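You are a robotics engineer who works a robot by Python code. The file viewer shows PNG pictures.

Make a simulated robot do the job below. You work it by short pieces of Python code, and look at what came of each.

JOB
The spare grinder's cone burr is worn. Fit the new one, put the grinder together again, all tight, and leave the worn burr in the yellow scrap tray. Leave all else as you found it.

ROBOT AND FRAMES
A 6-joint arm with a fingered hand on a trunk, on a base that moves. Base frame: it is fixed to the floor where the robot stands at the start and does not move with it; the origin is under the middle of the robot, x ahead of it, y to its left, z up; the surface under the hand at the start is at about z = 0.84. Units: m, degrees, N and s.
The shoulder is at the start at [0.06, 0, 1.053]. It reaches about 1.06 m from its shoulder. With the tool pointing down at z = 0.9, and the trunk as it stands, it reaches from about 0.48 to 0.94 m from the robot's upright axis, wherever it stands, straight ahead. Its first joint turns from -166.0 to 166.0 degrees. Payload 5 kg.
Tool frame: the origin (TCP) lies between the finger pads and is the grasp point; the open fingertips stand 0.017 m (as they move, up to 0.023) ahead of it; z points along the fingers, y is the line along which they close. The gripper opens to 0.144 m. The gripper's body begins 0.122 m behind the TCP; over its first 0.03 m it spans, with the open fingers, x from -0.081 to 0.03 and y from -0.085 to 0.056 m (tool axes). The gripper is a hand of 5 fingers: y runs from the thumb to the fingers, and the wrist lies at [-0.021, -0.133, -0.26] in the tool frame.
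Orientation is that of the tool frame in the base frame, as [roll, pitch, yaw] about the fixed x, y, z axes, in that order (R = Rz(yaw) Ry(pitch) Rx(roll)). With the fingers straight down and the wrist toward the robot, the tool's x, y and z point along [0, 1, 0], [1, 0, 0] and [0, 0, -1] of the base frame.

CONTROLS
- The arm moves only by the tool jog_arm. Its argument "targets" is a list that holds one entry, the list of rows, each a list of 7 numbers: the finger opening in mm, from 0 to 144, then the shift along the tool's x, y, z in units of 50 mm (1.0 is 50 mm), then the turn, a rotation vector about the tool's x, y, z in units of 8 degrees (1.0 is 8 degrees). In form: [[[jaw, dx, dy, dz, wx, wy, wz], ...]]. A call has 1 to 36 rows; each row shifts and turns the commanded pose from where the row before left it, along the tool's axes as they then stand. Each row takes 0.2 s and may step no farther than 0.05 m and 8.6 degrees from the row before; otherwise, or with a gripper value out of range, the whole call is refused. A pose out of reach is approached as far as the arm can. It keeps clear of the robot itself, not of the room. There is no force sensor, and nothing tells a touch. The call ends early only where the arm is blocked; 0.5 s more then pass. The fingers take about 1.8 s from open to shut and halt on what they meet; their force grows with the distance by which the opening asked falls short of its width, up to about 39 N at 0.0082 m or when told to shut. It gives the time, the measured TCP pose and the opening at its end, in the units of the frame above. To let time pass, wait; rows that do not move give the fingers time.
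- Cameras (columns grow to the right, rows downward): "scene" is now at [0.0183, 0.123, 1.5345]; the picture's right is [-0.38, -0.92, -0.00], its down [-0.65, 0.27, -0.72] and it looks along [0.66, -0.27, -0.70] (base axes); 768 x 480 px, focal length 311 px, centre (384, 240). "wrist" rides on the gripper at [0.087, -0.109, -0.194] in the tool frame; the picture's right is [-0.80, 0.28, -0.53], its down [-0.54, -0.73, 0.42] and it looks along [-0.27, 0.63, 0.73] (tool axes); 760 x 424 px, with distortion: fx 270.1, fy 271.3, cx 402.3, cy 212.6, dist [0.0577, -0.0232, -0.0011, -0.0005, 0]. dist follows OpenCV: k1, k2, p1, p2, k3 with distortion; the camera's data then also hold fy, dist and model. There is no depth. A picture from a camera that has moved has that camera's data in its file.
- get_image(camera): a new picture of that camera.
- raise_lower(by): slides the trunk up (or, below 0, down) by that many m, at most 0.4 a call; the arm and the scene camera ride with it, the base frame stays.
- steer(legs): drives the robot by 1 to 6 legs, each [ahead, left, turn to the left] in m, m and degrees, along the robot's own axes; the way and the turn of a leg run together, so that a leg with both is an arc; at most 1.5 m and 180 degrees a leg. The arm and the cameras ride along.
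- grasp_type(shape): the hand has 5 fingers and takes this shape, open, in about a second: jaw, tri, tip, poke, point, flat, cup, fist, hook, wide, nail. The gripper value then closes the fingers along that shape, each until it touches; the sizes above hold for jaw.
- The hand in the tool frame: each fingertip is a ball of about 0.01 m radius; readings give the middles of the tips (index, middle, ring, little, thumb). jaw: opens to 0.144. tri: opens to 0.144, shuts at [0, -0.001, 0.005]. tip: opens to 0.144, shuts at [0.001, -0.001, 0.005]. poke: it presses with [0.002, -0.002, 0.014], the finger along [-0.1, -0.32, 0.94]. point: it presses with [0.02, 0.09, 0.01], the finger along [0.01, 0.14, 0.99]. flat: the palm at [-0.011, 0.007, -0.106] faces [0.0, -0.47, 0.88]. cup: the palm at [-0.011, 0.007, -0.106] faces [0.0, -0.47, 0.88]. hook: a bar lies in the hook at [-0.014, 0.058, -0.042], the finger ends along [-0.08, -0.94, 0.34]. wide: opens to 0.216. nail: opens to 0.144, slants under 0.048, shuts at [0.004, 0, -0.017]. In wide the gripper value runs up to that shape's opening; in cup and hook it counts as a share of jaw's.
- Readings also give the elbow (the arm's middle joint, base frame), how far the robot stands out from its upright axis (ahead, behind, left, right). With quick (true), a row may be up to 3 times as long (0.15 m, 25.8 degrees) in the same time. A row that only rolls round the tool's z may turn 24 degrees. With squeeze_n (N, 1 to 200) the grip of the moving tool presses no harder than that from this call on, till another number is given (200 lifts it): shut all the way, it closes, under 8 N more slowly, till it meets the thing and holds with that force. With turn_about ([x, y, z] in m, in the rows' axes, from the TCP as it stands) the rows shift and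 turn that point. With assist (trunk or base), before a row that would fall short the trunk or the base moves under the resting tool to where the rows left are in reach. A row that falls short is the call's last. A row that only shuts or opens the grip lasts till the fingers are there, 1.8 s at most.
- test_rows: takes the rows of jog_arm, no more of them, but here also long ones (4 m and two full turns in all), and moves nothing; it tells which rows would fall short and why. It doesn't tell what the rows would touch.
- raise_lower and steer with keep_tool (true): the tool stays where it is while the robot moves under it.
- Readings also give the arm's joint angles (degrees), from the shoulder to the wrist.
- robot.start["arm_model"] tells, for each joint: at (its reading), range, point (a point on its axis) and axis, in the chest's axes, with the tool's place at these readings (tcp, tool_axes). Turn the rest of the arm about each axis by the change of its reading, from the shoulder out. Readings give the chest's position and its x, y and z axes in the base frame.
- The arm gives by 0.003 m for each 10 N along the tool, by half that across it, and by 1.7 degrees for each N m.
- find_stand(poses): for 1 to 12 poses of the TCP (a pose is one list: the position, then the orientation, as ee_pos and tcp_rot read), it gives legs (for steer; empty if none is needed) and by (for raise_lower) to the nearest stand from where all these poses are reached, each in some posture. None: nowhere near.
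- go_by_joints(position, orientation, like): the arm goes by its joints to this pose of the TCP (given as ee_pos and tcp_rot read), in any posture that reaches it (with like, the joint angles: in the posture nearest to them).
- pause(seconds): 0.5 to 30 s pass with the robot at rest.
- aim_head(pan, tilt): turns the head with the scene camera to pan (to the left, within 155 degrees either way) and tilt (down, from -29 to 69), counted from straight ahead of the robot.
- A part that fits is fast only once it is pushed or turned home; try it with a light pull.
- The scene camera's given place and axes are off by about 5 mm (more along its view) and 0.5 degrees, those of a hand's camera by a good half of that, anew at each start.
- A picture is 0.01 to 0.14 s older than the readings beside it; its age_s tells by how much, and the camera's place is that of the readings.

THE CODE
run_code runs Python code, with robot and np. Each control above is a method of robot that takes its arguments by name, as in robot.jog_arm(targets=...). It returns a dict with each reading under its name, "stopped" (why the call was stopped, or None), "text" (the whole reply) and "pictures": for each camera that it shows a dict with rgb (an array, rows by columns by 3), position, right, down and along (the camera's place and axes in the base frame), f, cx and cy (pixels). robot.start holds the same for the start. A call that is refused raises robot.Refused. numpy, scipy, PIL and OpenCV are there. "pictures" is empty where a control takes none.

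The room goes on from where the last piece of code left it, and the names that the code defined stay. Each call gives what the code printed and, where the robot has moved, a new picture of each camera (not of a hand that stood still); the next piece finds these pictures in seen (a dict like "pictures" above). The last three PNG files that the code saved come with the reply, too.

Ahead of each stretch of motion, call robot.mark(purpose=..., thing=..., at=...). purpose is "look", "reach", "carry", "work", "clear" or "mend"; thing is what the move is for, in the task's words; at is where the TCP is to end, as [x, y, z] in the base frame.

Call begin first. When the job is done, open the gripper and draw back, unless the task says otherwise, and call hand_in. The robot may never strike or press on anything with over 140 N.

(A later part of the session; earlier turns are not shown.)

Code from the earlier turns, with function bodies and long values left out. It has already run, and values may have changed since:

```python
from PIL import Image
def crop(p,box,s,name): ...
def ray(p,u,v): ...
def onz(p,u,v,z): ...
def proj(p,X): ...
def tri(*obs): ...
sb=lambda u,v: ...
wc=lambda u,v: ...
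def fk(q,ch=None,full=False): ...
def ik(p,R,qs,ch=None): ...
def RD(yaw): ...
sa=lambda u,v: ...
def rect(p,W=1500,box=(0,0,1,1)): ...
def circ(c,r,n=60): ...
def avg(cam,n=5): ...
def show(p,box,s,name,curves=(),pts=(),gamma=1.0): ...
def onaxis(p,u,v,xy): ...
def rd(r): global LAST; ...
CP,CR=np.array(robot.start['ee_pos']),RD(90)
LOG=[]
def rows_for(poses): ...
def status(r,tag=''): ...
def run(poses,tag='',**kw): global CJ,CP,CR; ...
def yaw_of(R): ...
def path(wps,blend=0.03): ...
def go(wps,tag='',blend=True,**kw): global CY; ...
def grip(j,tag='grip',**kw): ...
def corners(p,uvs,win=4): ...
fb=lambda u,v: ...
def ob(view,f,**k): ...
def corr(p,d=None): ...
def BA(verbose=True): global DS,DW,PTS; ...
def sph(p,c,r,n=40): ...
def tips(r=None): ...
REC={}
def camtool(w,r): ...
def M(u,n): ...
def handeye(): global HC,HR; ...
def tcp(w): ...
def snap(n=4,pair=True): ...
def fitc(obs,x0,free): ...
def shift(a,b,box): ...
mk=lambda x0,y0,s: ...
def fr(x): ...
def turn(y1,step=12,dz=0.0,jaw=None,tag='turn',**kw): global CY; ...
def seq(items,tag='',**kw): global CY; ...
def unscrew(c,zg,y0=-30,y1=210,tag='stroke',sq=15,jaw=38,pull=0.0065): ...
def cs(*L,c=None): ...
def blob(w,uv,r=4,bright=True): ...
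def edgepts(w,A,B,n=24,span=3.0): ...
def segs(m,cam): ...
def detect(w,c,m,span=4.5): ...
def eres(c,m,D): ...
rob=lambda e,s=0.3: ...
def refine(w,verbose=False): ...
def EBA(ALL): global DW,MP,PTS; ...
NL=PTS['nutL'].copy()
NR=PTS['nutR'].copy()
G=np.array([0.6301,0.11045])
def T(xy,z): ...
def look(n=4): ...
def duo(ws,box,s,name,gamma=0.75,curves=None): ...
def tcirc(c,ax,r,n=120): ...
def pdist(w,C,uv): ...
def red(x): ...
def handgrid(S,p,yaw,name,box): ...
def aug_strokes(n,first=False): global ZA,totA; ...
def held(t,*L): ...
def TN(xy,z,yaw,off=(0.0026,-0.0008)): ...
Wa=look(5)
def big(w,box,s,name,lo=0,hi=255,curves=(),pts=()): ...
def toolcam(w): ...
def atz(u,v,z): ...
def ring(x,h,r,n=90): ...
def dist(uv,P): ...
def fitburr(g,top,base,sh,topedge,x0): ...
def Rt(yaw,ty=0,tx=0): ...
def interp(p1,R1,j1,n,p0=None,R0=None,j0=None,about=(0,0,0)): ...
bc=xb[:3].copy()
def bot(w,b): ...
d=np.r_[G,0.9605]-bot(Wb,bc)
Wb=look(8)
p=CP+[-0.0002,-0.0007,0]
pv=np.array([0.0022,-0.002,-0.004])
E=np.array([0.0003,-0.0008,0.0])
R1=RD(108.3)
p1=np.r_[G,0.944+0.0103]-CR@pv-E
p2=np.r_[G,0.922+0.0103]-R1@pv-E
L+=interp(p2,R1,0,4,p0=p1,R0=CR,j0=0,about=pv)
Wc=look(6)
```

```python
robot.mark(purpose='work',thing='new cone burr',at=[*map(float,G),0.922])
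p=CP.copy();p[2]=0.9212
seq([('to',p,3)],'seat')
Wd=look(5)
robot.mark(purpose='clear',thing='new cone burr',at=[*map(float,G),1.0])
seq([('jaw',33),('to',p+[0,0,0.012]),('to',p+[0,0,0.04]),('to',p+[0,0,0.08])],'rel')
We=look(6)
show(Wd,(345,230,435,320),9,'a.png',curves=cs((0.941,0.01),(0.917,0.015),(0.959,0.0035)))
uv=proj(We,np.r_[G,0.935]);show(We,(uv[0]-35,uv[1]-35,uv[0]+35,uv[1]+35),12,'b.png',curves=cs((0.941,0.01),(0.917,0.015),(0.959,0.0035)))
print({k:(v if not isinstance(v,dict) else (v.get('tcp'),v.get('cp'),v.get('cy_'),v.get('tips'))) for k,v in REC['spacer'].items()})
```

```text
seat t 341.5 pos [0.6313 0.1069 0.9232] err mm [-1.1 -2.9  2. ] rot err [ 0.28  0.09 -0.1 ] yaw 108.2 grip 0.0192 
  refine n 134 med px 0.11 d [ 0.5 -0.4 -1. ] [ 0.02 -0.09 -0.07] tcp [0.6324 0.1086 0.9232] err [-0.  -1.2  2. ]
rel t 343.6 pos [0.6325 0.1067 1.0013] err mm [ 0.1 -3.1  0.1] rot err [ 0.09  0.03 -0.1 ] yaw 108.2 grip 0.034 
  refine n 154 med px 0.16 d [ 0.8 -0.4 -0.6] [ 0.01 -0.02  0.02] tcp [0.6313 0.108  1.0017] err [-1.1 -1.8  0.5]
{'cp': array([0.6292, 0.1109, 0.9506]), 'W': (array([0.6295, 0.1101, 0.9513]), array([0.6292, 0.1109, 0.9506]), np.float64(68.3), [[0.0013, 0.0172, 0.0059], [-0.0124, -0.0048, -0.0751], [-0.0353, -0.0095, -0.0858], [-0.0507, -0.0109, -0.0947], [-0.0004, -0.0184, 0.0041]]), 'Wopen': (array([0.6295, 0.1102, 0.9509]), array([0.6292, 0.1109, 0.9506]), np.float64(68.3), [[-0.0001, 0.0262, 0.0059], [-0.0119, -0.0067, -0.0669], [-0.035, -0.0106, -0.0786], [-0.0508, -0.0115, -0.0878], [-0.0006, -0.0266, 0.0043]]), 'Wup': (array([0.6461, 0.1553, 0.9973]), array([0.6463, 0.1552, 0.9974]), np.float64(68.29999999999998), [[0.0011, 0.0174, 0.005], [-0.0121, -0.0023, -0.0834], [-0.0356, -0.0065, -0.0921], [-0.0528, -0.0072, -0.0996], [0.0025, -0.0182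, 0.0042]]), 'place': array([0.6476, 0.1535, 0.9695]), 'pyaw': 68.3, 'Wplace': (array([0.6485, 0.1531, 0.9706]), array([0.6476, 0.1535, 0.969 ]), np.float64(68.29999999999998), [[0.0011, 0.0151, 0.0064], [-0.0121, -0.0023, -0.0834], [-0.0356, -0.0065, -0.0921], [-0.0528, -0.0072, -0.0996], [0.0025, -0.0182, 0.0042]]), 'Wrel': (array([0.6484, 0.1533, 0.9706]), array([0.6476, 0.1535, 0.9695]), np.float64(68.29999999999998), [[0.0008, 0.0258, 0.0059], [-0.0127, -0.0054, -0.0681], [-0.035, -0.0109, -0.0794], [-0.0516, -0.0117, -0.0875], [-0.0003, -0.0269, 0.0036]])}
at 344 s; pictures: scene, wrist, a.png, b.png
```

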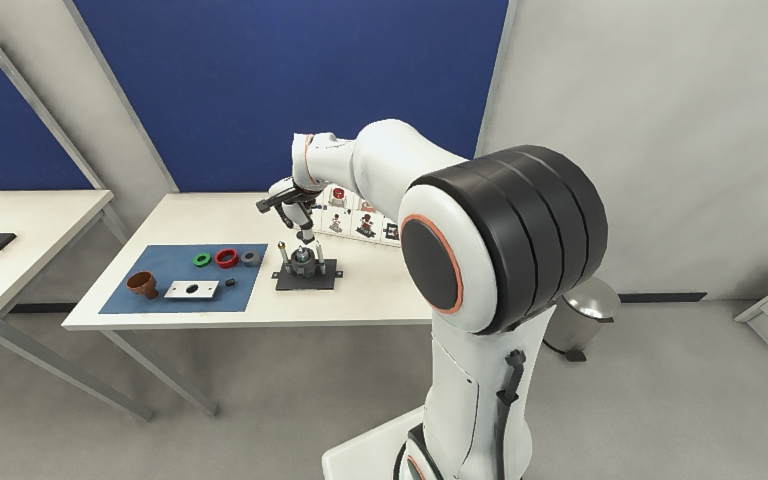

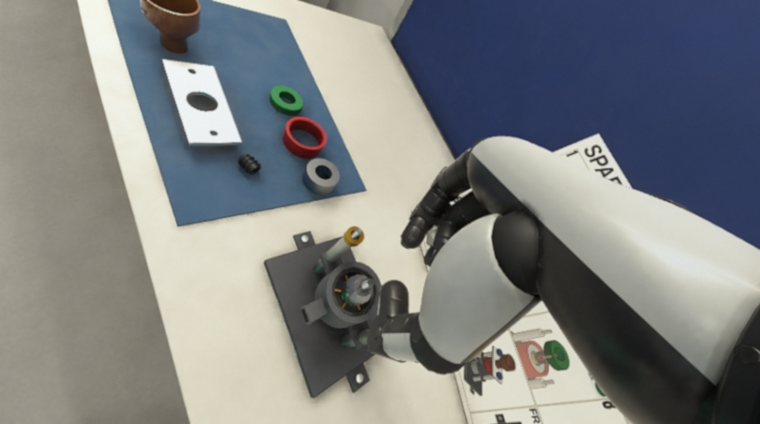

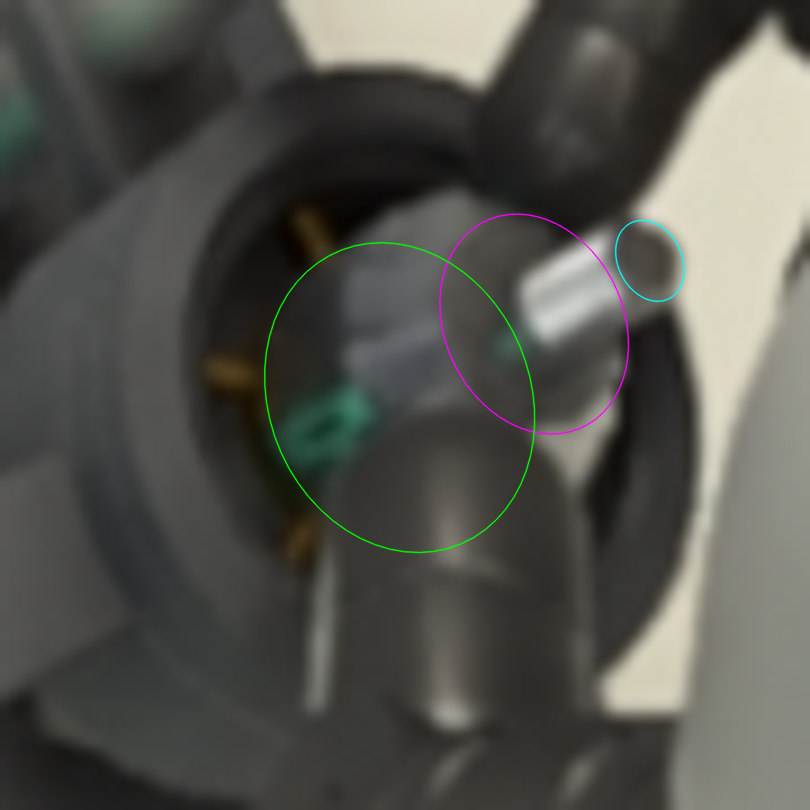

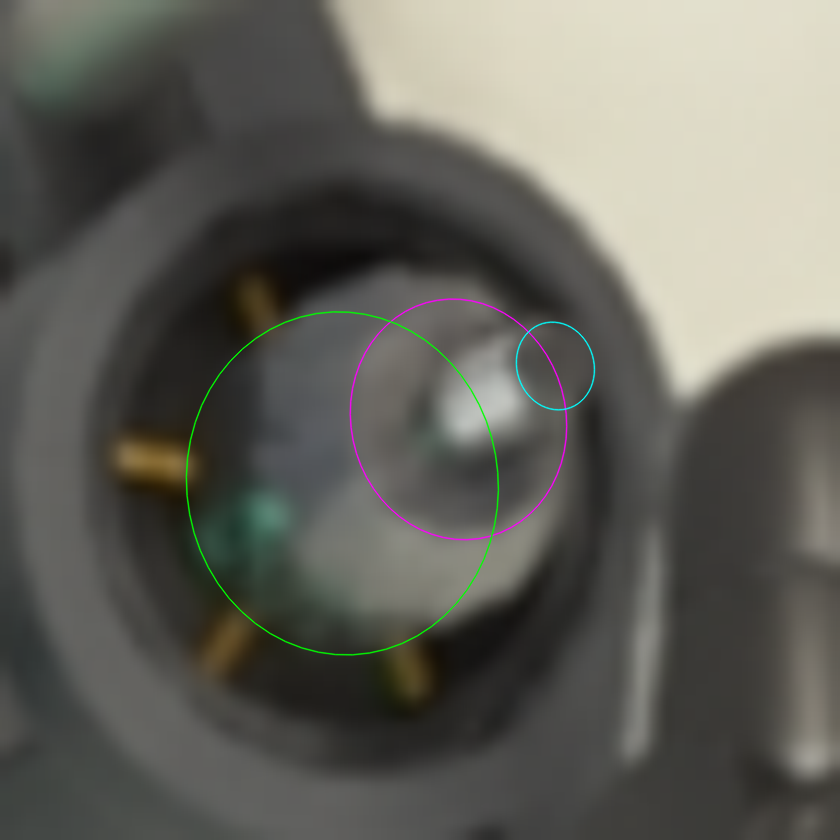

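```python
for tag,cp,cr,r in LOG[-42:-14]:
    print(tag,r['time_s'],cp.round(4),((np.array(r['ee_pos'])-cp)*1e3).round(1),r['grip_width'],r.get('shape'))
ims=[]
for w in (REC['spacer']['Wup'],We):
    uv=proj(w,np.r_[G,0.935]);show(w,(uv[0]-30,uv[1]-30,uv[0]+30,uv[1]+30),12,'b.png',curves=cs((0.941,0.01),(0.917,0.015),(0.959,0.0035)),gamma=.7);ims.append(np.array(Image.open('b.png'))[:708,:708])
Image.fromarray(np.concatenate(ims,1)).save('b.png')
duo([REC['worn']['Wopen'],REC['worn']['W'],Wd],(355,230,435,320),6,'a.png',curves=[cs((0.941,0.01),(0.959,0.0035))]*3)
```

```text
stroke 265.9 [0.6292 0.1108 0.9706] [ 0.2 -2.3 -2.1] 0.0141 tip
stroke 273.0 [0.6292 0.1108 0.9709] [-0.9 -2.5  0.9] 0.0147 tip
lift 274.7 [0.6292 0.1108 1.0114] [ 0.  -2.8  0.2] 0.015 tip
auger down 278.1 [0.6716 0.3039 0.8582] [ 0.4 -1.1  2. ] 0.0151 tip
open 279.8 [0.6716 0.3039 0.8582] [ 0.2 -1.2  2.3] 0.0367 tip
at spacer 282.8 [0.6292 0.1108 0.9559] [ 0.3 -2.1  0.1] 0.0342 tip
grip 284.5 [0.6292 0.1108 0.9559] [ 0.3 -2.4  0.5] 0.0123 tip
try 285.4 [0.6292 0.1108 0.9629] [ 1.5 -2.1 -1.1] 0.0095 tip
lower 287.6 [0.6292 0.1108 0.9506] [ 0.9 -1.6  0.7] 0.0315 tip
grip 289.1 [0.6292 0.1108 0.9506] [ 0.8 -1.8  1.2] 0.0122 tip
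try 290.0 [0.6292 0.1108 0.9576] [ 0.4 -2.3 -0.1] 0.0121 tip
over stud 292.2 [0.6463 0.1552 0.9974] [-0.3 -1.4 -0. ] 0.0122 tip
park 293.9 [0.6476 0.1535 0.969 ] [ 0.3 -0.6  1.3] 0.0136 tip
open 295.8 [0.6476 0.1535 0.9695] [ 0.2 -0.4  0.8] 0.0279 tip
over burr 297.9 [0.6292 0.1108 0.9744] [ 0.6 -1.   1. ] 0.0363 tip
at burr 299.3 [0.6296 0.1107 0.9369] [ 1.2 -1.6  4.3] 0.0366 tip
grip 300.0 [0.6296 0.1107 0.9369] [ 3.1 -1.8  4.3] 0.0253 tip
try 301.3 [0.6296 0.1107 0.9459] [ 1.  -2.9  0.7] 0.0212 tip
lower 303.2 [0.6292 0.1108 0.9404] [ 0.7 -2.4  0.7] 0.0308 tip
grip 303.9 [0.6292 0.1108 0.9404] [ 0.6 -2.6  0.8] 0.0241 tip
try 305.4 [0.6292 0.1108 0.9494] [ 0.4 -2.1  1. ] 0.0206 tip
nail 308.6 [0.6292 0.1108 0.9494] [ 0.5 -2.  -0.5] 0.0395 nail
down 310.8 [0.6308 0.1086 0.9169] [ 0.8 -2.   0.9] 0.0392 nail
down 311.7 [0.6308 0.1086 0.9136] [ 1.4 -2.9  3.2] 0.0385 nail
grip 313.9 [0.6308 0.1086 0.9144] [ 1.4 -2.9  2.2] 0.023 nail
try 315.1 [0.6308 0.1086 0.9229] [ 1.4 -2.7 -1.3] 0.0218 nail
lift 316.6 [0.6308 0.1086 0.9494] [ 0.5 -1.8 -1. ] 0.022 nail
lift 318.0 [0.6308 0.1086 0.9974] [-0.6 -0.7  1.8] 0.022 nail
at 344 s; pictures: b.png, a.png
```

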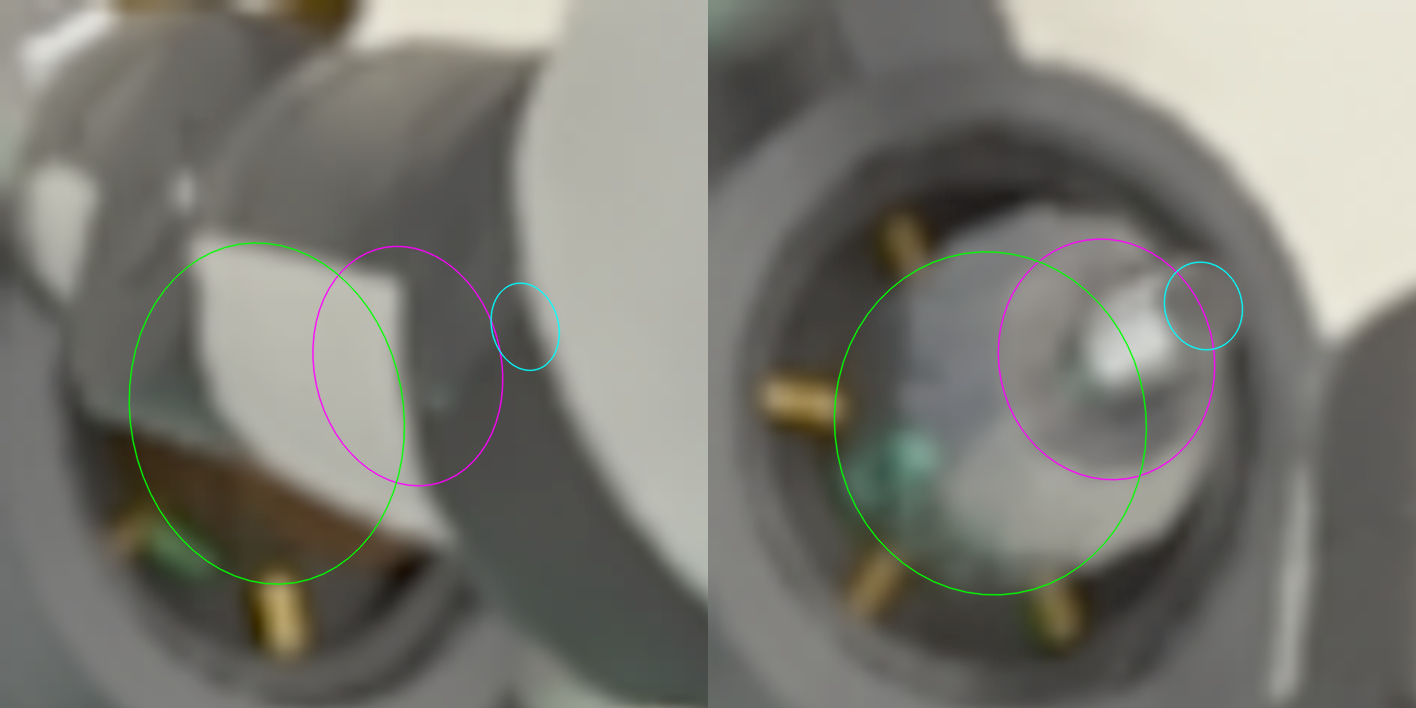

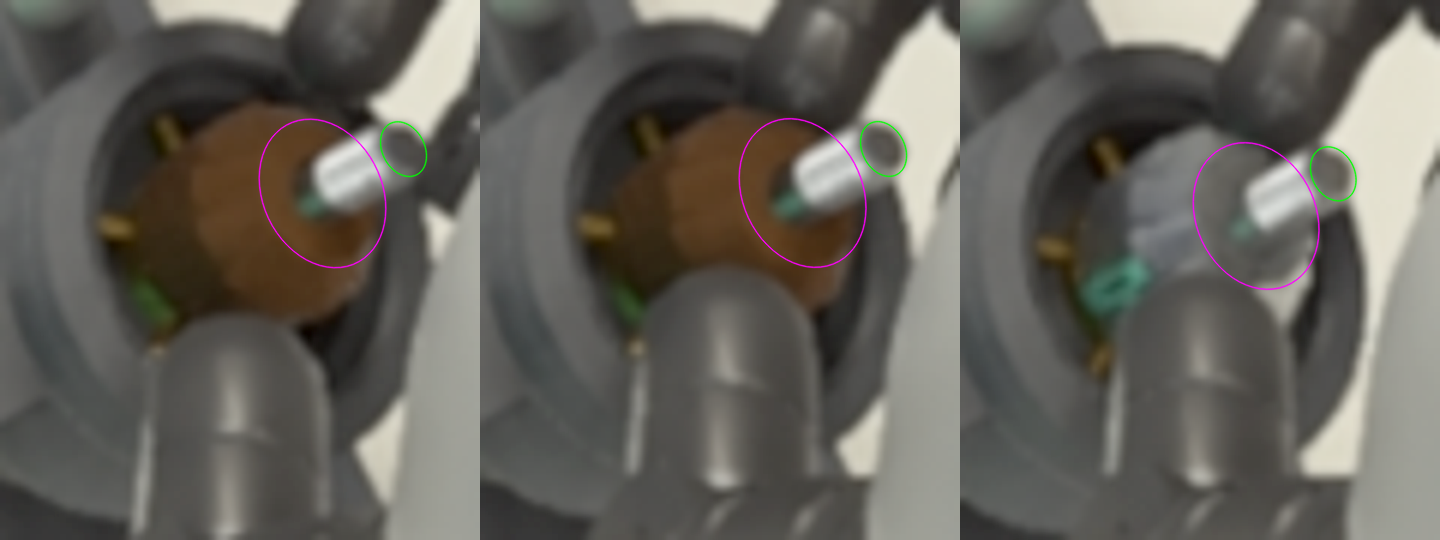

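```python
ims=[]
for w in (REC['worn']['W'],Wd):
    uv=proj(w,np.r_[G,0.935]).round();big(w,(uv[0]-28,uv[1]-25,uv[0]+28,uv[1]+25),13,'b.png',20,170,curves=cs((0.931,0.015),(0.917,0.015),(0.959,0.0035)));ims.append(np.array(Image.open('b.png')))
Image.fromarray(np.concatenate(ims,1)).save('b.png')
```

```text
at 344 s; pictures: b.png
```

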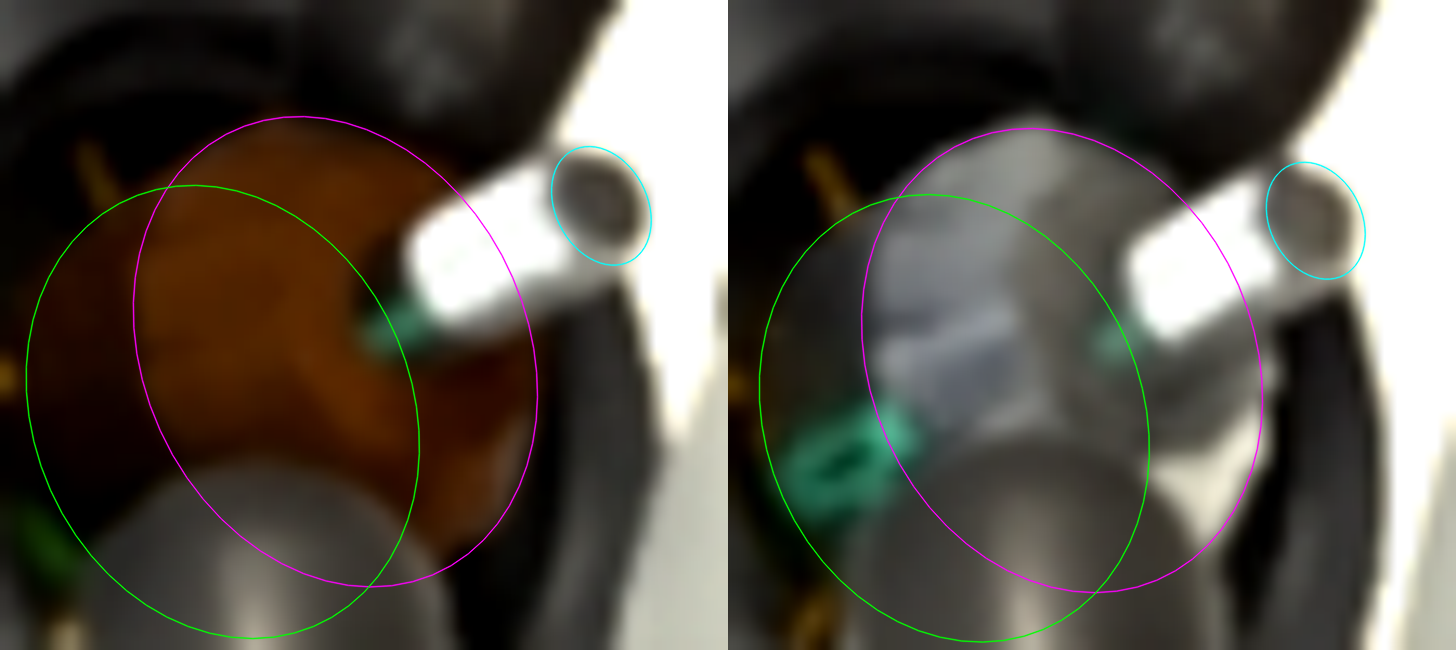

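```python
ims=[];gs=[]
for w in (REC['worn']['Wup'],Wa):
    uv=proj(w,np.r_[G,0.922]).round();gs.append(big(w,(uv[0]-22,uv[1]-22,uv[0]+22,uv[1]+22),17,'b.png',10,150,curves=cs((0.917,0.013),(0.917,0.0035),(0.959,0.0035),(0.921,0.0255))));ims.append(np.array(Image.open('b.png')))
Image.fromarray(np.concatenate(ims,1)).save('b.png')
```

```text
at 344 s; pictures: b.png
```

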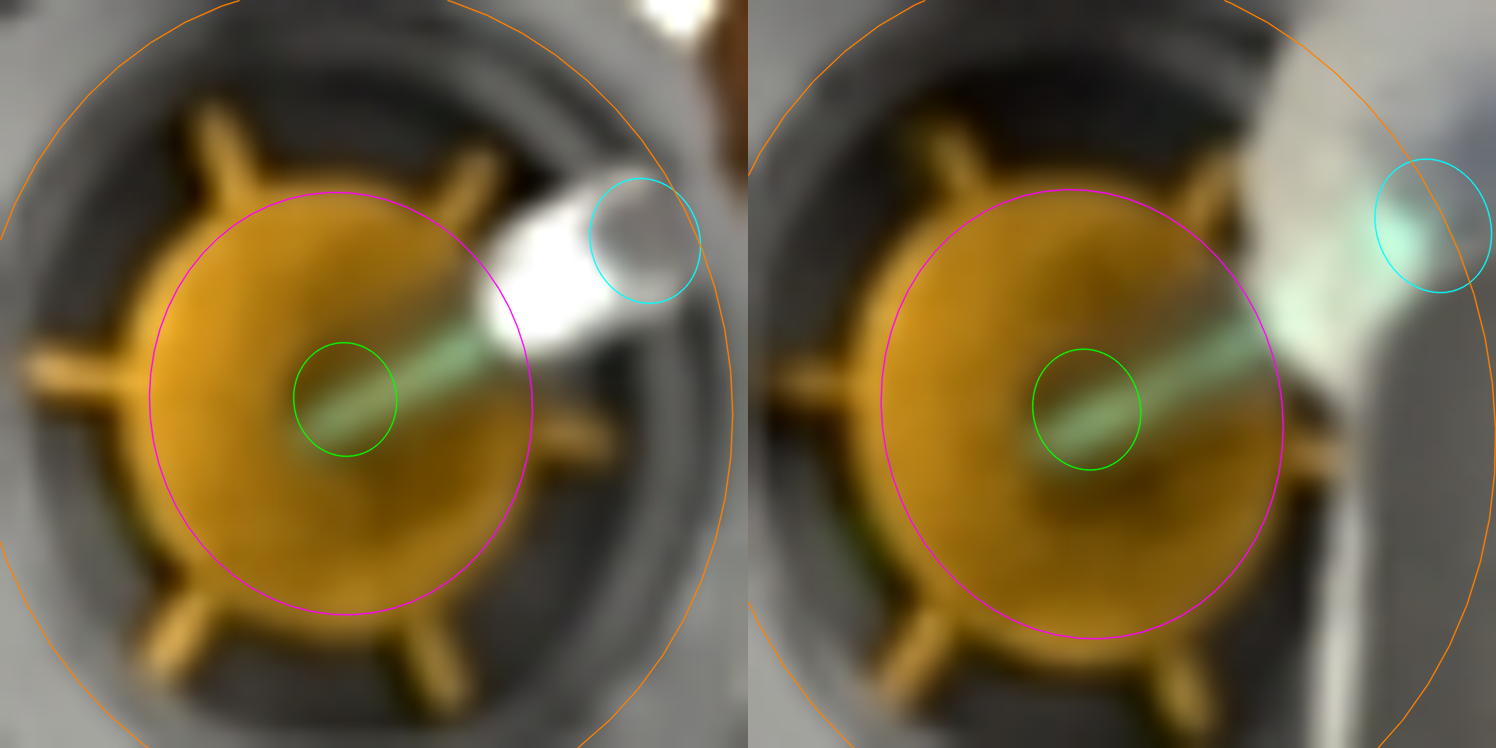

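```python
ims=[];gs=[]
for w in (We,Wd,REC['spacer']['Wrel']):
    uv=proj(w,np.r_[NL,0.966]).round();gs.append(big(w,(uv[0]-20,uv[1]-20,uv[0]+20,uv[1]+20),12,'b.png',10,230,curves=cs((0.9665,0.009),(0.959,0.009),(0.9785,0.0025),c=NL)));ims.append(np.array(Image.open('b.png')))
Image.fromarray(np.concatenate(ims,1)).save('b.png')
duo([REC['spacer'][k] for k in ('Wopen','W','Wup','Wplace')],(370,240,430,310),6,'a.png')
```

```text
Traceback (most recent call last):
  File "code118", line 3, in <module>
    uv=proj(w,np.r_[NL,0.966]).round();gs.append(big(w,(uv[0]-20,uv[1]-20,uv[0]+20,uv[1]+20),12,'b.png',10,230,curves=cs((0.9665,0.009),(0.959,0.009),(0.9785,0.0025),c=NL)));ims.append(np.array(Image.open('b.png')))
       ~~~~^^^^^^^^^^^^^^^^^^^
  File "code2", line 14, in proj
    X=np.atleast_2d(X)-np.array(p['position'])
      ~~~~~~~~~~~~~~~~^~~~~~~~~~~~~~~~~~~~~~~~
ValueError: operands could not be broadcast together with shapes (1,4) (3,)
at 344 s; pictures: none, as the robot has not moved
```

```python
print(NL,NR)
ims=[];gs=[]
for w in (We,Wd,REC['spacer']['Wrel']):
    uv=proj(w,np.r_[NL[:2],0.966]).round();gs.append(big(w,(uv[0]-20,uv[1]-20,uv[0]+20,uv[1]+20),12,'b.png',10,230,curves=cs((0.9665,0.009),(0.959,0.009),(0.9785,0.0025),c=NL[:2])));ims.append(np.array(Image.open('b.png')))
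Image.fromarray(np.concatenate(ims,1)).save('b.png')
duo([REC['spacer'][k] for k in ('Wopen','W','Wup','Wplace')],(370,240,430,310),6,'a.png')
```

```text
[0.6479 0.1551 0.9788] [0.6123 0.066  0.9794]
at 344 s; pictures: b.png, a.png
```

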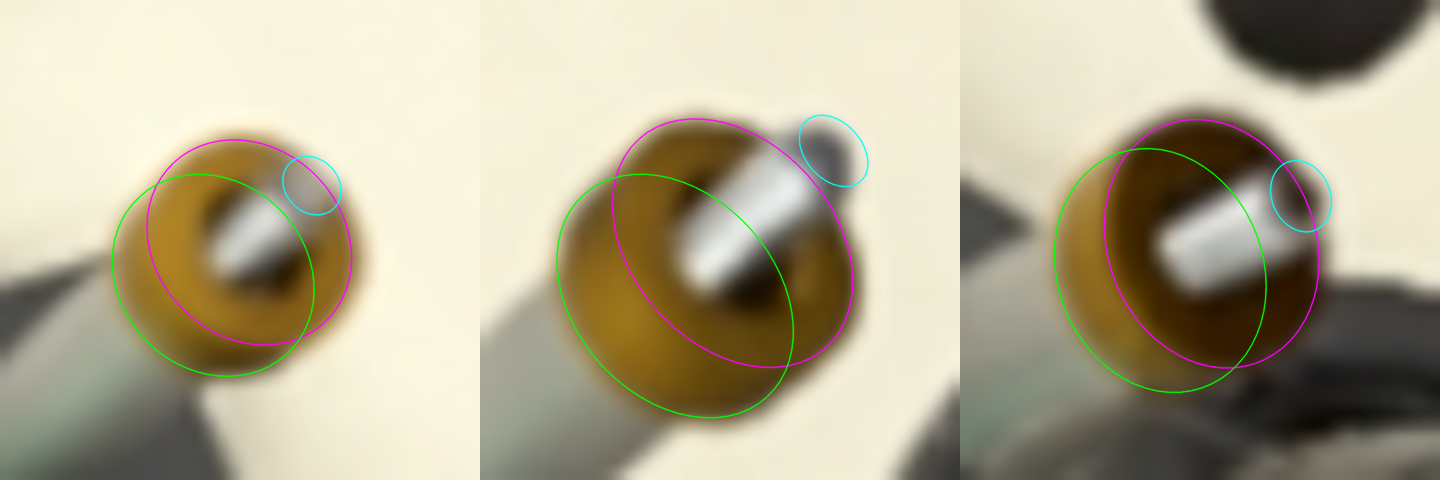

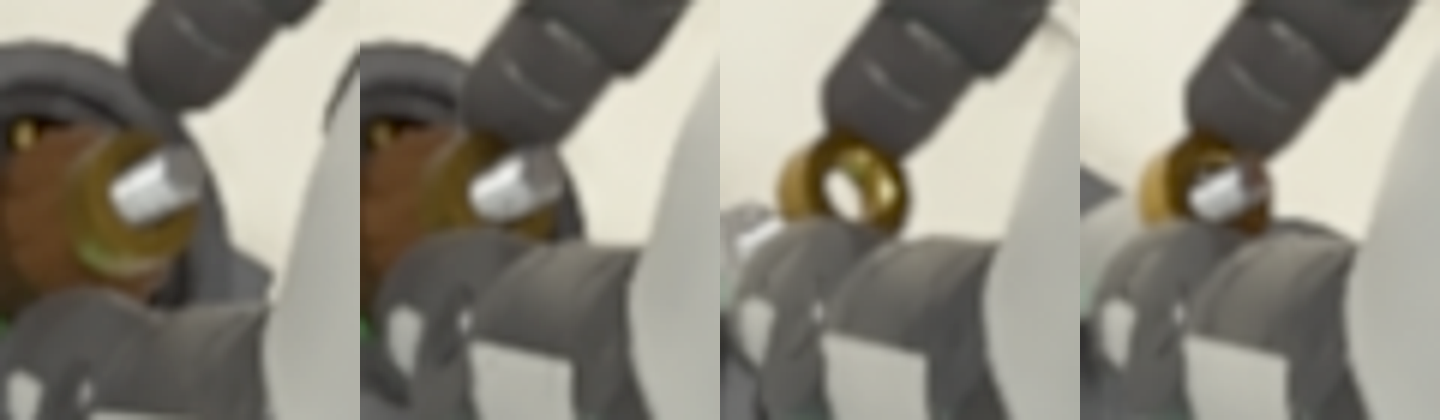

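```python
robot.mark(purpose='reach',thing='spacer',at=[0.6479,0.1551,0.9695])
r=robot.grasp_type(shape='tip');rd(r);CJ=144.
SP=NL[:2]+[0.0001,0.0001]
go([(T(SP,1.003),68.3,60,0.012),(T(SP,0.9695),68.3,30,0.011)],'at spacer')
Wa=look(5)
show(Wa,(360,235,440,315),10,'a.png',curves=cs((0.9665,0.0093),(0.9785,0.0025),c=NL[:2]));print(LAST['fingertips'])
```

```text
at spacer t 347.1 pos [0.6474 0.1544 0.9679] err mm [ 0.3 -1.2 -1. ] rot err [0. 0. 0.] yaw 68.3 grip 0.0335 
  refine n 162 med px 0.09 d [-0.3  0.7 -0.3] [ 0.04 -0.05 -0.08] tcp [0.6479 0.1555 0.9692] err [ 0.8 -0.   0.3]
[[0.0015, 0.0215, 0.0053], [-0.0123, -0.0054, -0.0704], [-0.035, -0.0101, -0.0806], [-0.0512, -0.0113, -0.0898], [0.0019, -0.0228, 0.003]]
at 347 s; pictures: scene, wrist, a.png
```

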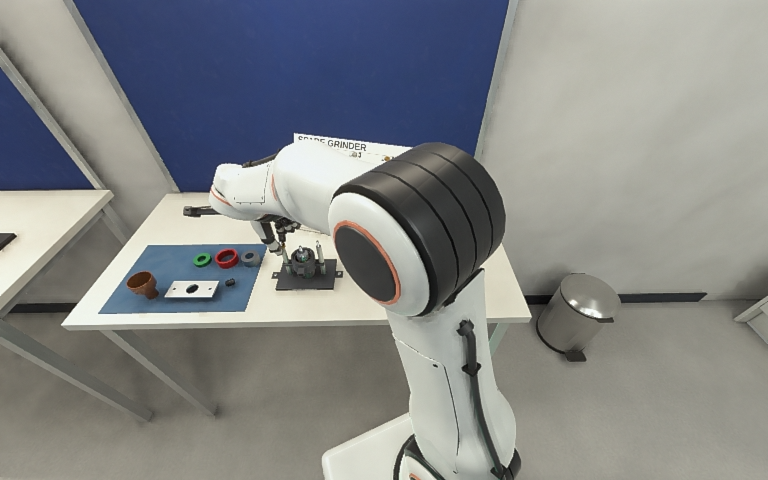

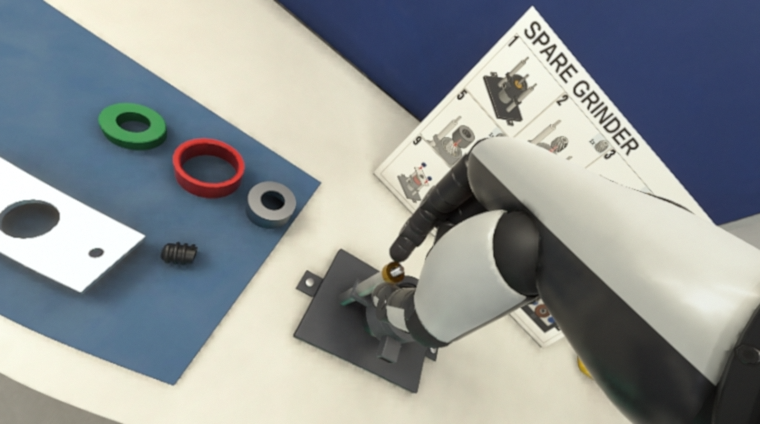

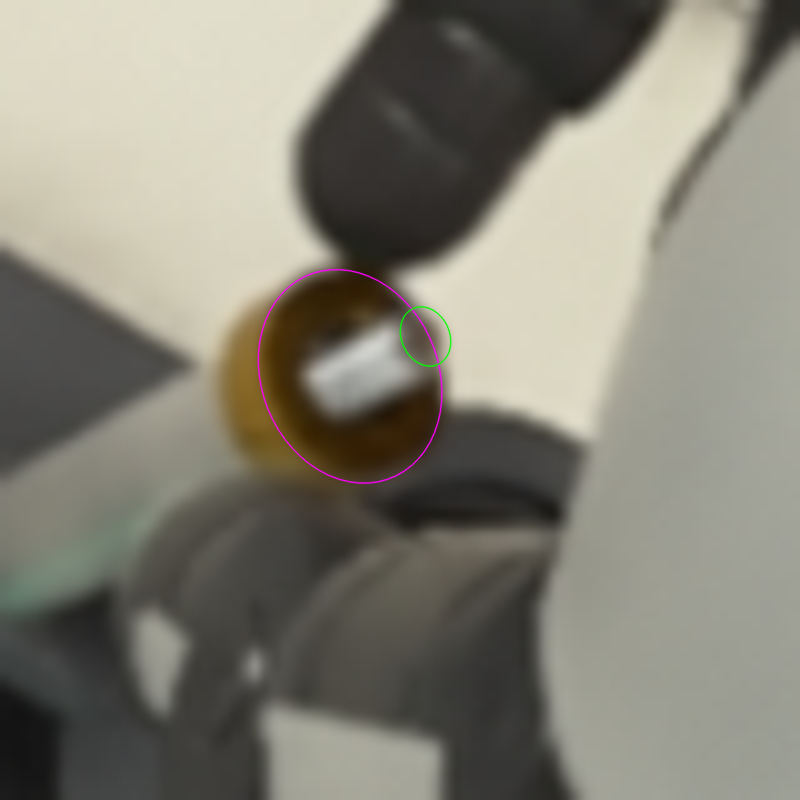

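```python
grip(0,'grip',squeeze_n=25)
Wg=look(6);print(LAST['fingertips'])
robot.mark(purpose='carry',thing='spacer',at=[*map(float,G),0.951])
p=CP.copy()
go([(p+[0,0,0.031],68.3,0,0.009),(T(G,1.0),68.3,0,0.018),(T(G,0.9735),68.3,0,0.011)],'over shaft')
Wa=look(8);t=Wa['tcp'];print(LAST['fingertips'])
duo([Wg,Wa],(365,240,425,305),12,'a.png',curves=[cs((0.9665,0.0093),(0.9785,0.0025),c=NL[:2]),cs((t[2]-Wg['tcp'][2]+0.9665,0.0093),(0.959,0.0035))])
```

```text
grip t 348.8 pos [0.6461 0.1564 0.9678] err mm [-1.   0.8 -1.1] rot err [0.04 0.09 0.  ] yaw 68.3 grip 0.011 
  refine n 162 med px 0.09 d [-0.2 -0.4  0.1] [ 0.04  0.16 -0.01] tcp [0.6472 0.1558 0.9688] err [ 0.1  0.2 -0.1]
[[0.0133, 0.0019, 0.0019], [-0.0115, -0.0057, -0.0765], [-0.0348, -0.0098, -0.0856], [-0.0503, -0.0099, -0.0956], [-0.004, -0.013, 0.0035]]
over shaft t 351.3 pos [0.6286 0.1096 0.9732] err mm [-0.6 -1.2  0.3] rot err [-0.09  0.04  0.  ] yaw 68.3 grip 0.0002 
  refine n 158 med px 0.09 d [-0.1 -0.7  0.1] [ 0.    0.06 -0.09] tcp [0.6288 0.1099 0.973 ] err [-0.4 -1.   0.1]
[[0.0049, -0.0081, 0.001], [-0.0115, -0.0025, -0.081], [-0.0355, -0.0075, -0.0922], [-0.0514, -0.0094, -0.099], [-0.0115, 0.0055, -0.0013]]
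at 351 s; pictures: scene, wrist, a.png
```

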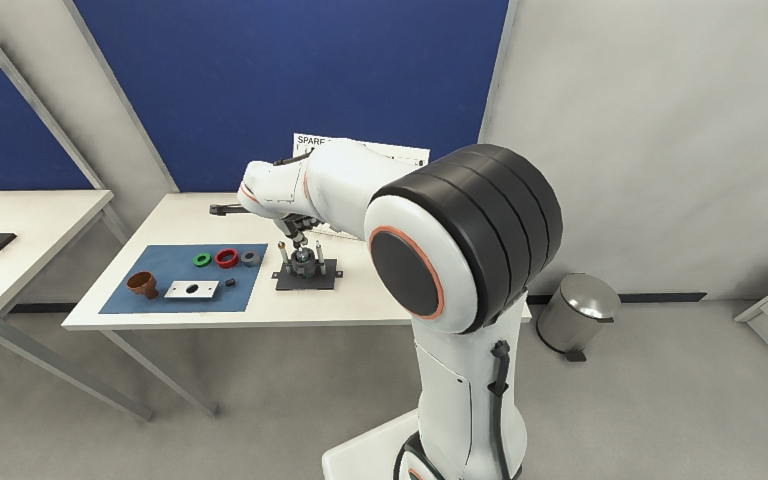

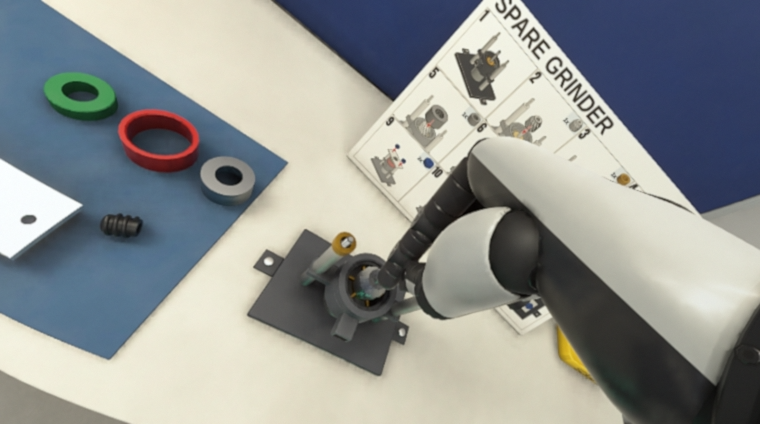

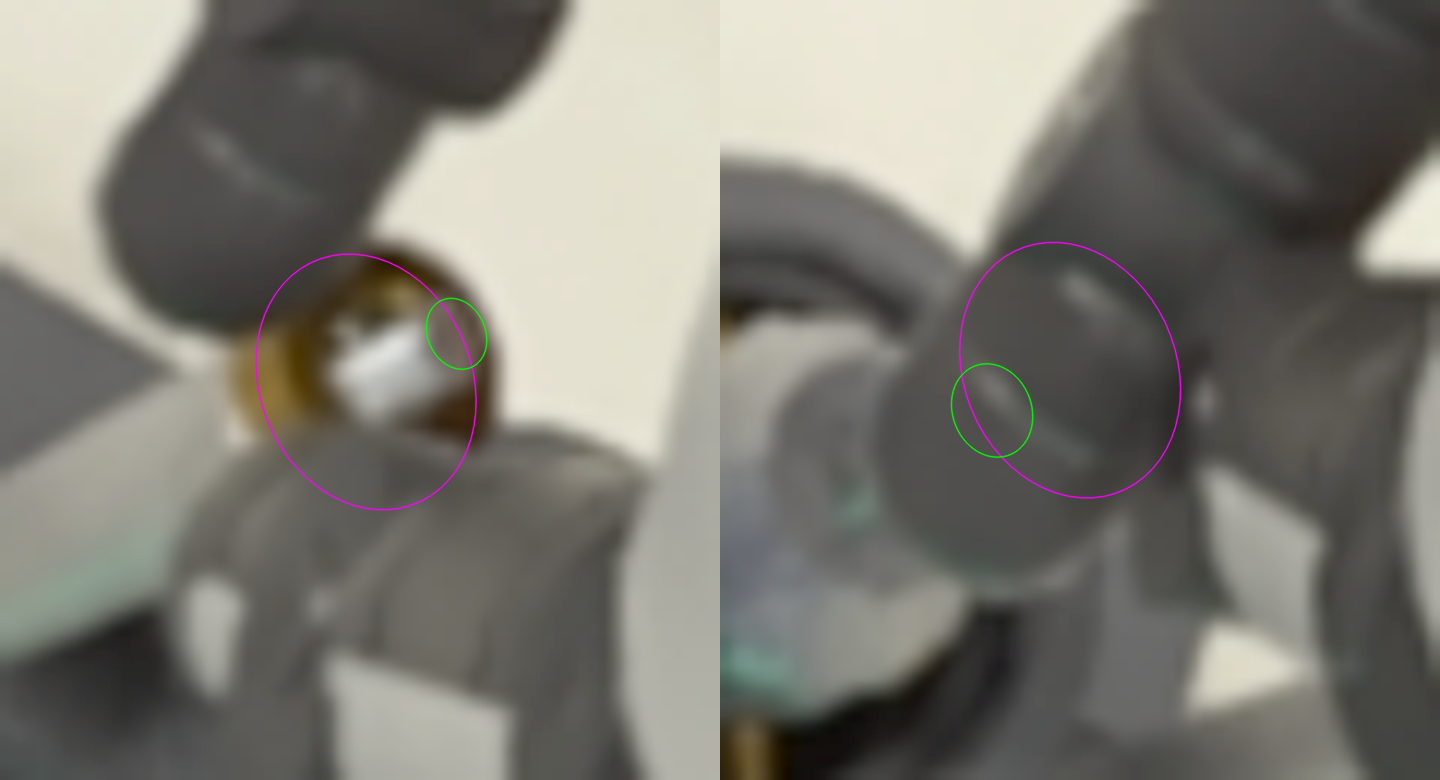

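```python
robot.mark(purpose='mend',thing='spacer',at=[*map(float,G),0.976])
p=T(G,0.977)+[0.0005,0.0003,0]
run([(p,CR,16),(p,CR,16)],'part')
Wa=look(8);print(LAST['fingertips'])
show(Wa,(355,240,435,320),10,'a.png',curves=cs((0.941,0.01),(0.959,0.0035)))
```

```text
part t 352.2 pos [0.6292 0.1101 0.9746] err mm [-0.5 -1.  -1.8] rot err [0. 0. 0.] yaw 68.3 grip 0.0133 
  refine n 153 med px 0.1 d [-0.4  0.4 -0.2] [ 0.    0.04 -0.01] tcp [0.6298 0.1106 0.9764] err [ 0.1 -0.6  0. ]
[[0.0014, 0.017, 0.0067], [-0.0126, -0.0056, -0.068], [-0.036, -0.0094, -0.0812], [-0.0517, -0.0126, -0.088], [-0.0027, -0.0184, 0.0037]]
at 352 s; pictures: scene, wrist, a.png
```

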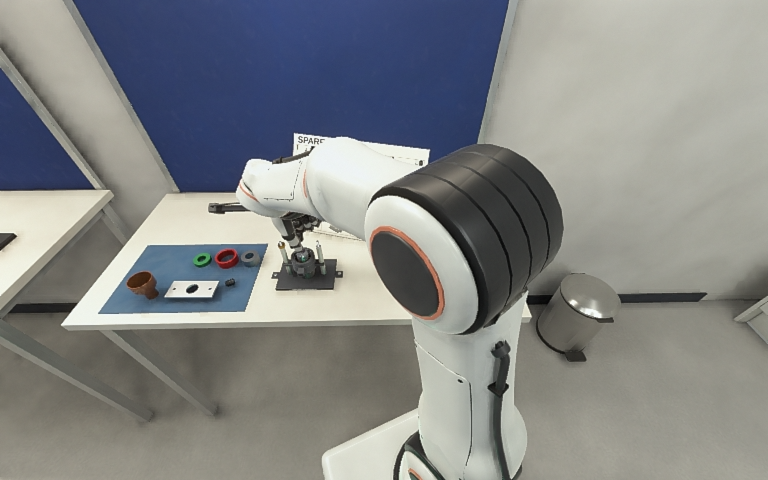

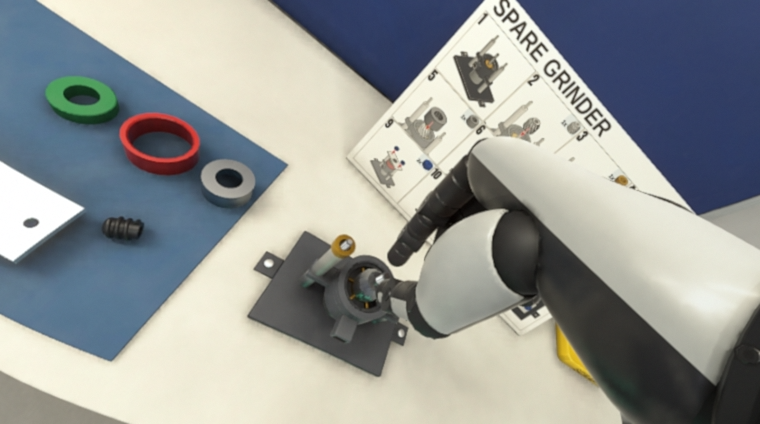

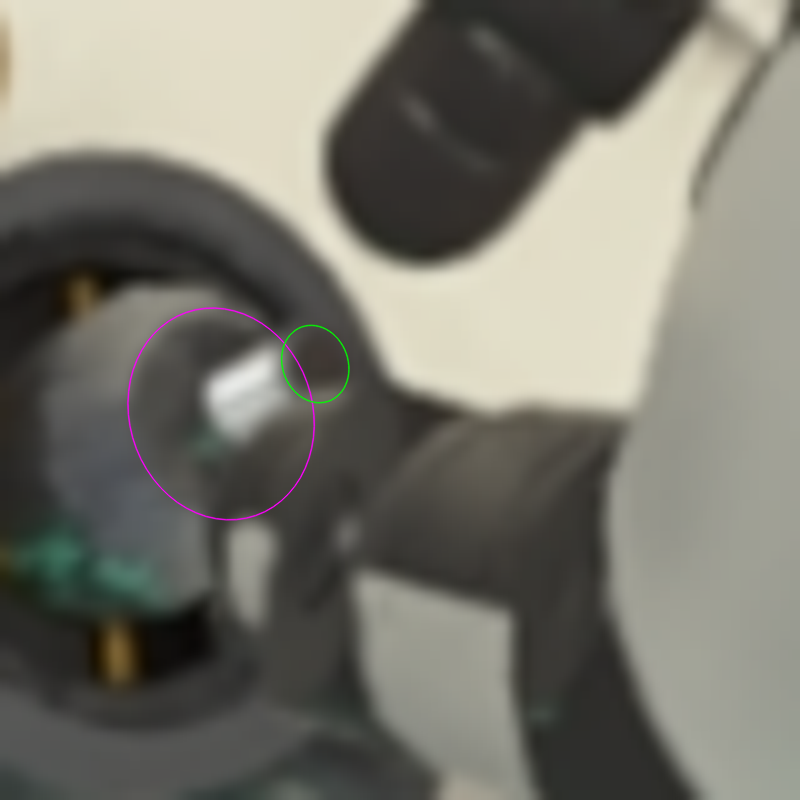

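```python
robot.mark(purpose='work',thing='new cone burr',at=[*map(float,G),0.953])
p=CP.copy()
def Z(z): q=p.copy();q[2]=z;return q
run([(Z(0.968),CR,9),(Z(0.960),CR,7),(Z(0.955),CR,7),(Z(0.951),CR,7),(Z(0.9475),CR,7)],'press')
Wb=look(8);print(LAST['fingertips'])
ims=[]
for w in (Wa,Wb):
    uv=proj(w,np.r_[G,0.935]).round();big(w,(uv[0]-28,uv[1]-25,uv[0]+28,uv[1]+25),13,'b.png',20,170,curves=cs((0.931,0.015),(0.941,0.010),(0.959,0.0035)));ims.append(np.array(Image.open('b.png')))
Image.fromarray(np.concatenate(ims,1)).save('b.png')
```

```text
press t 353.7 pos [0.6316 0.1123 0.9532] err mm [1.9 1.1 5.7] rot err [ 0.13 -0.48 -0.  ] yaw 68.3 grip 0.0124 
  refine n 153 med px 0.09 d [-0.2 -0.2 -0.1] [-0.05 -0.   -0.01] tcp [0.6309 0.1131 0.953 ] err [1.2 2.  5.5]
[[0.0018, 0.0097, 0.0037], [-0.0122, -0.0043, -0.0766], [-0.0342, -0.0094, -0.0867], [-0.0517, -0.0095, -0.0941], [0.0009, -0.0124, 0.0031]]
at 354 s; pictures: scene, wrist, b.png
```

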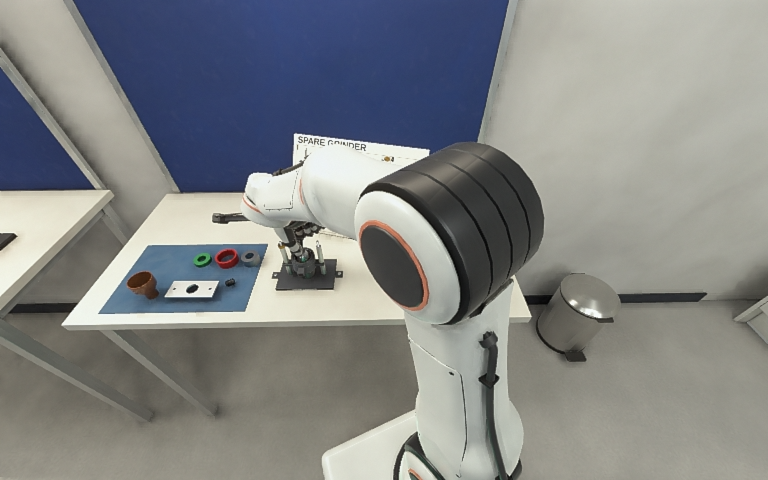

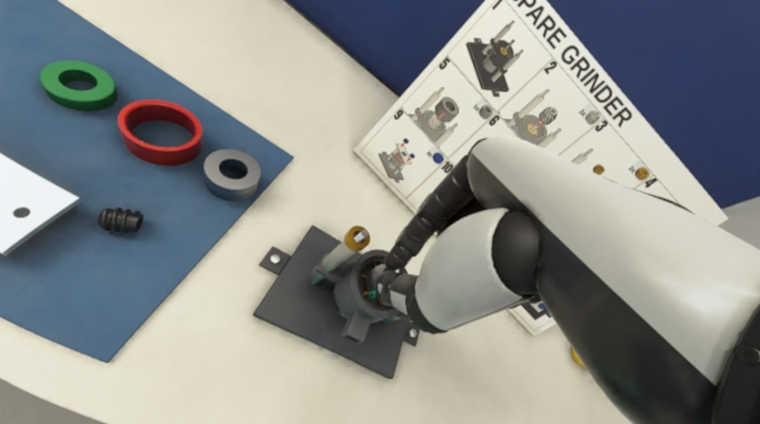

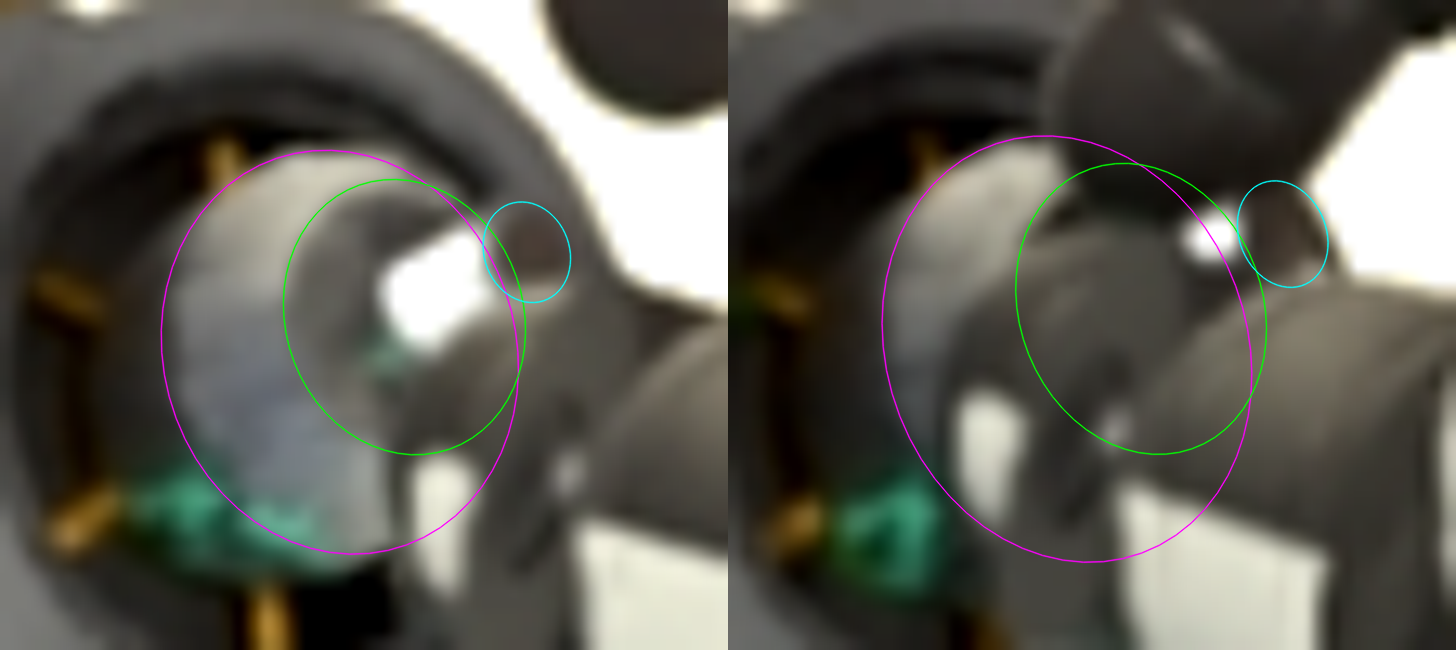

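```python
robot.mark(purpose='reach',thing='spacer',at=[0.6479,0.1551,0.970])
run([(Z(0.958),CR,12),(Z(0.968),CR,22),(Z(0.9764),CR,30)],'up')
Wc=look(8);print(LAST['fingertips'])
ims=[]
for w in (Wa,Wc):
    uv=proj(w,np.r_[G,0.935]).round();big(w,(uv[0]-28,uv[1]-25,uv[0]+28,uv[1]+25),13,'b.png',20,170,curves=cs((0.931,0.015),(0.941,0.010),(0.959,0.0035)));ims.append(np.array(Image.open('b.png')))
Image.fromarray(np.concatenate(ims,1)).save('b.png')
uv=proj(Wc,np.r_[NL[:2],0.966]).round();gS=big(Wc,(uv[0]-20,uv[1]-20,uv[0]+20,uv[1]+20),16,'a.png',10,230,curves=cs((0.9665,0.0093),(0.959,0.0093),(0.9785,0.0025),c=NL[:2]))
for tag,cp,cr,r in LOG:
    if tag=='grip' and r.get('shape')=='tip': print(r['time_s'],r['grip_width'],r['fingertips'][0],r['fingertips'][4],[l for l in r['text'].split('\n') if 'squee' in l])
```

```text
up t 354.8 pos [0.6285 0.1101 0.9756] err mm [-1.2 -1.  -0.8] rot err [ 0.   0.  -0.2] yaw 68.1 grip 0.027 
  refine n 154 med px 0.1 d [-1.7 -0.1  0.1] [ 0.01 -0.04 -0.03] tcp [0.6294 0.1109 0.9769] err [-0.3 -0.2  0.5]
[[0.002, 0.0204, 0.0051], [-0.0123, -0.0064, -0.0715], [-0.0348, -0.0089, -0.0842], [-0.0529, -0.0115, -0.0934], [-0.0008, -0.0233, 0.004]]
205.8 0.0168 [0.0031, 0.0167, 0.005] [0.0011, -0.0183, 0.0042] []
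284.5 0.0123 [0.0015, 0.0153, 0.0057] [-0.0002, -0.0178, 0.0034] []
289.1 0.0122 [0.0013, 0.0172, 0.0059] [-0.0004, -0.0184, 0.0041] []
300.0 0.0253 [-0.0003, 0.023, 0.0068] [0.0002, -0.03, 0.0047] []
303.9 0.0241 [-0.0001, 0.0215, 0.0064] [0.0006, -0.0236, 0.0037] []
348.8 0.011 [0.0133, 0.0019, 0.0019] [-0.004, -0.013, 0.0035] []
at 355 s; pictures: scene, wrist, b.png, a.png
```

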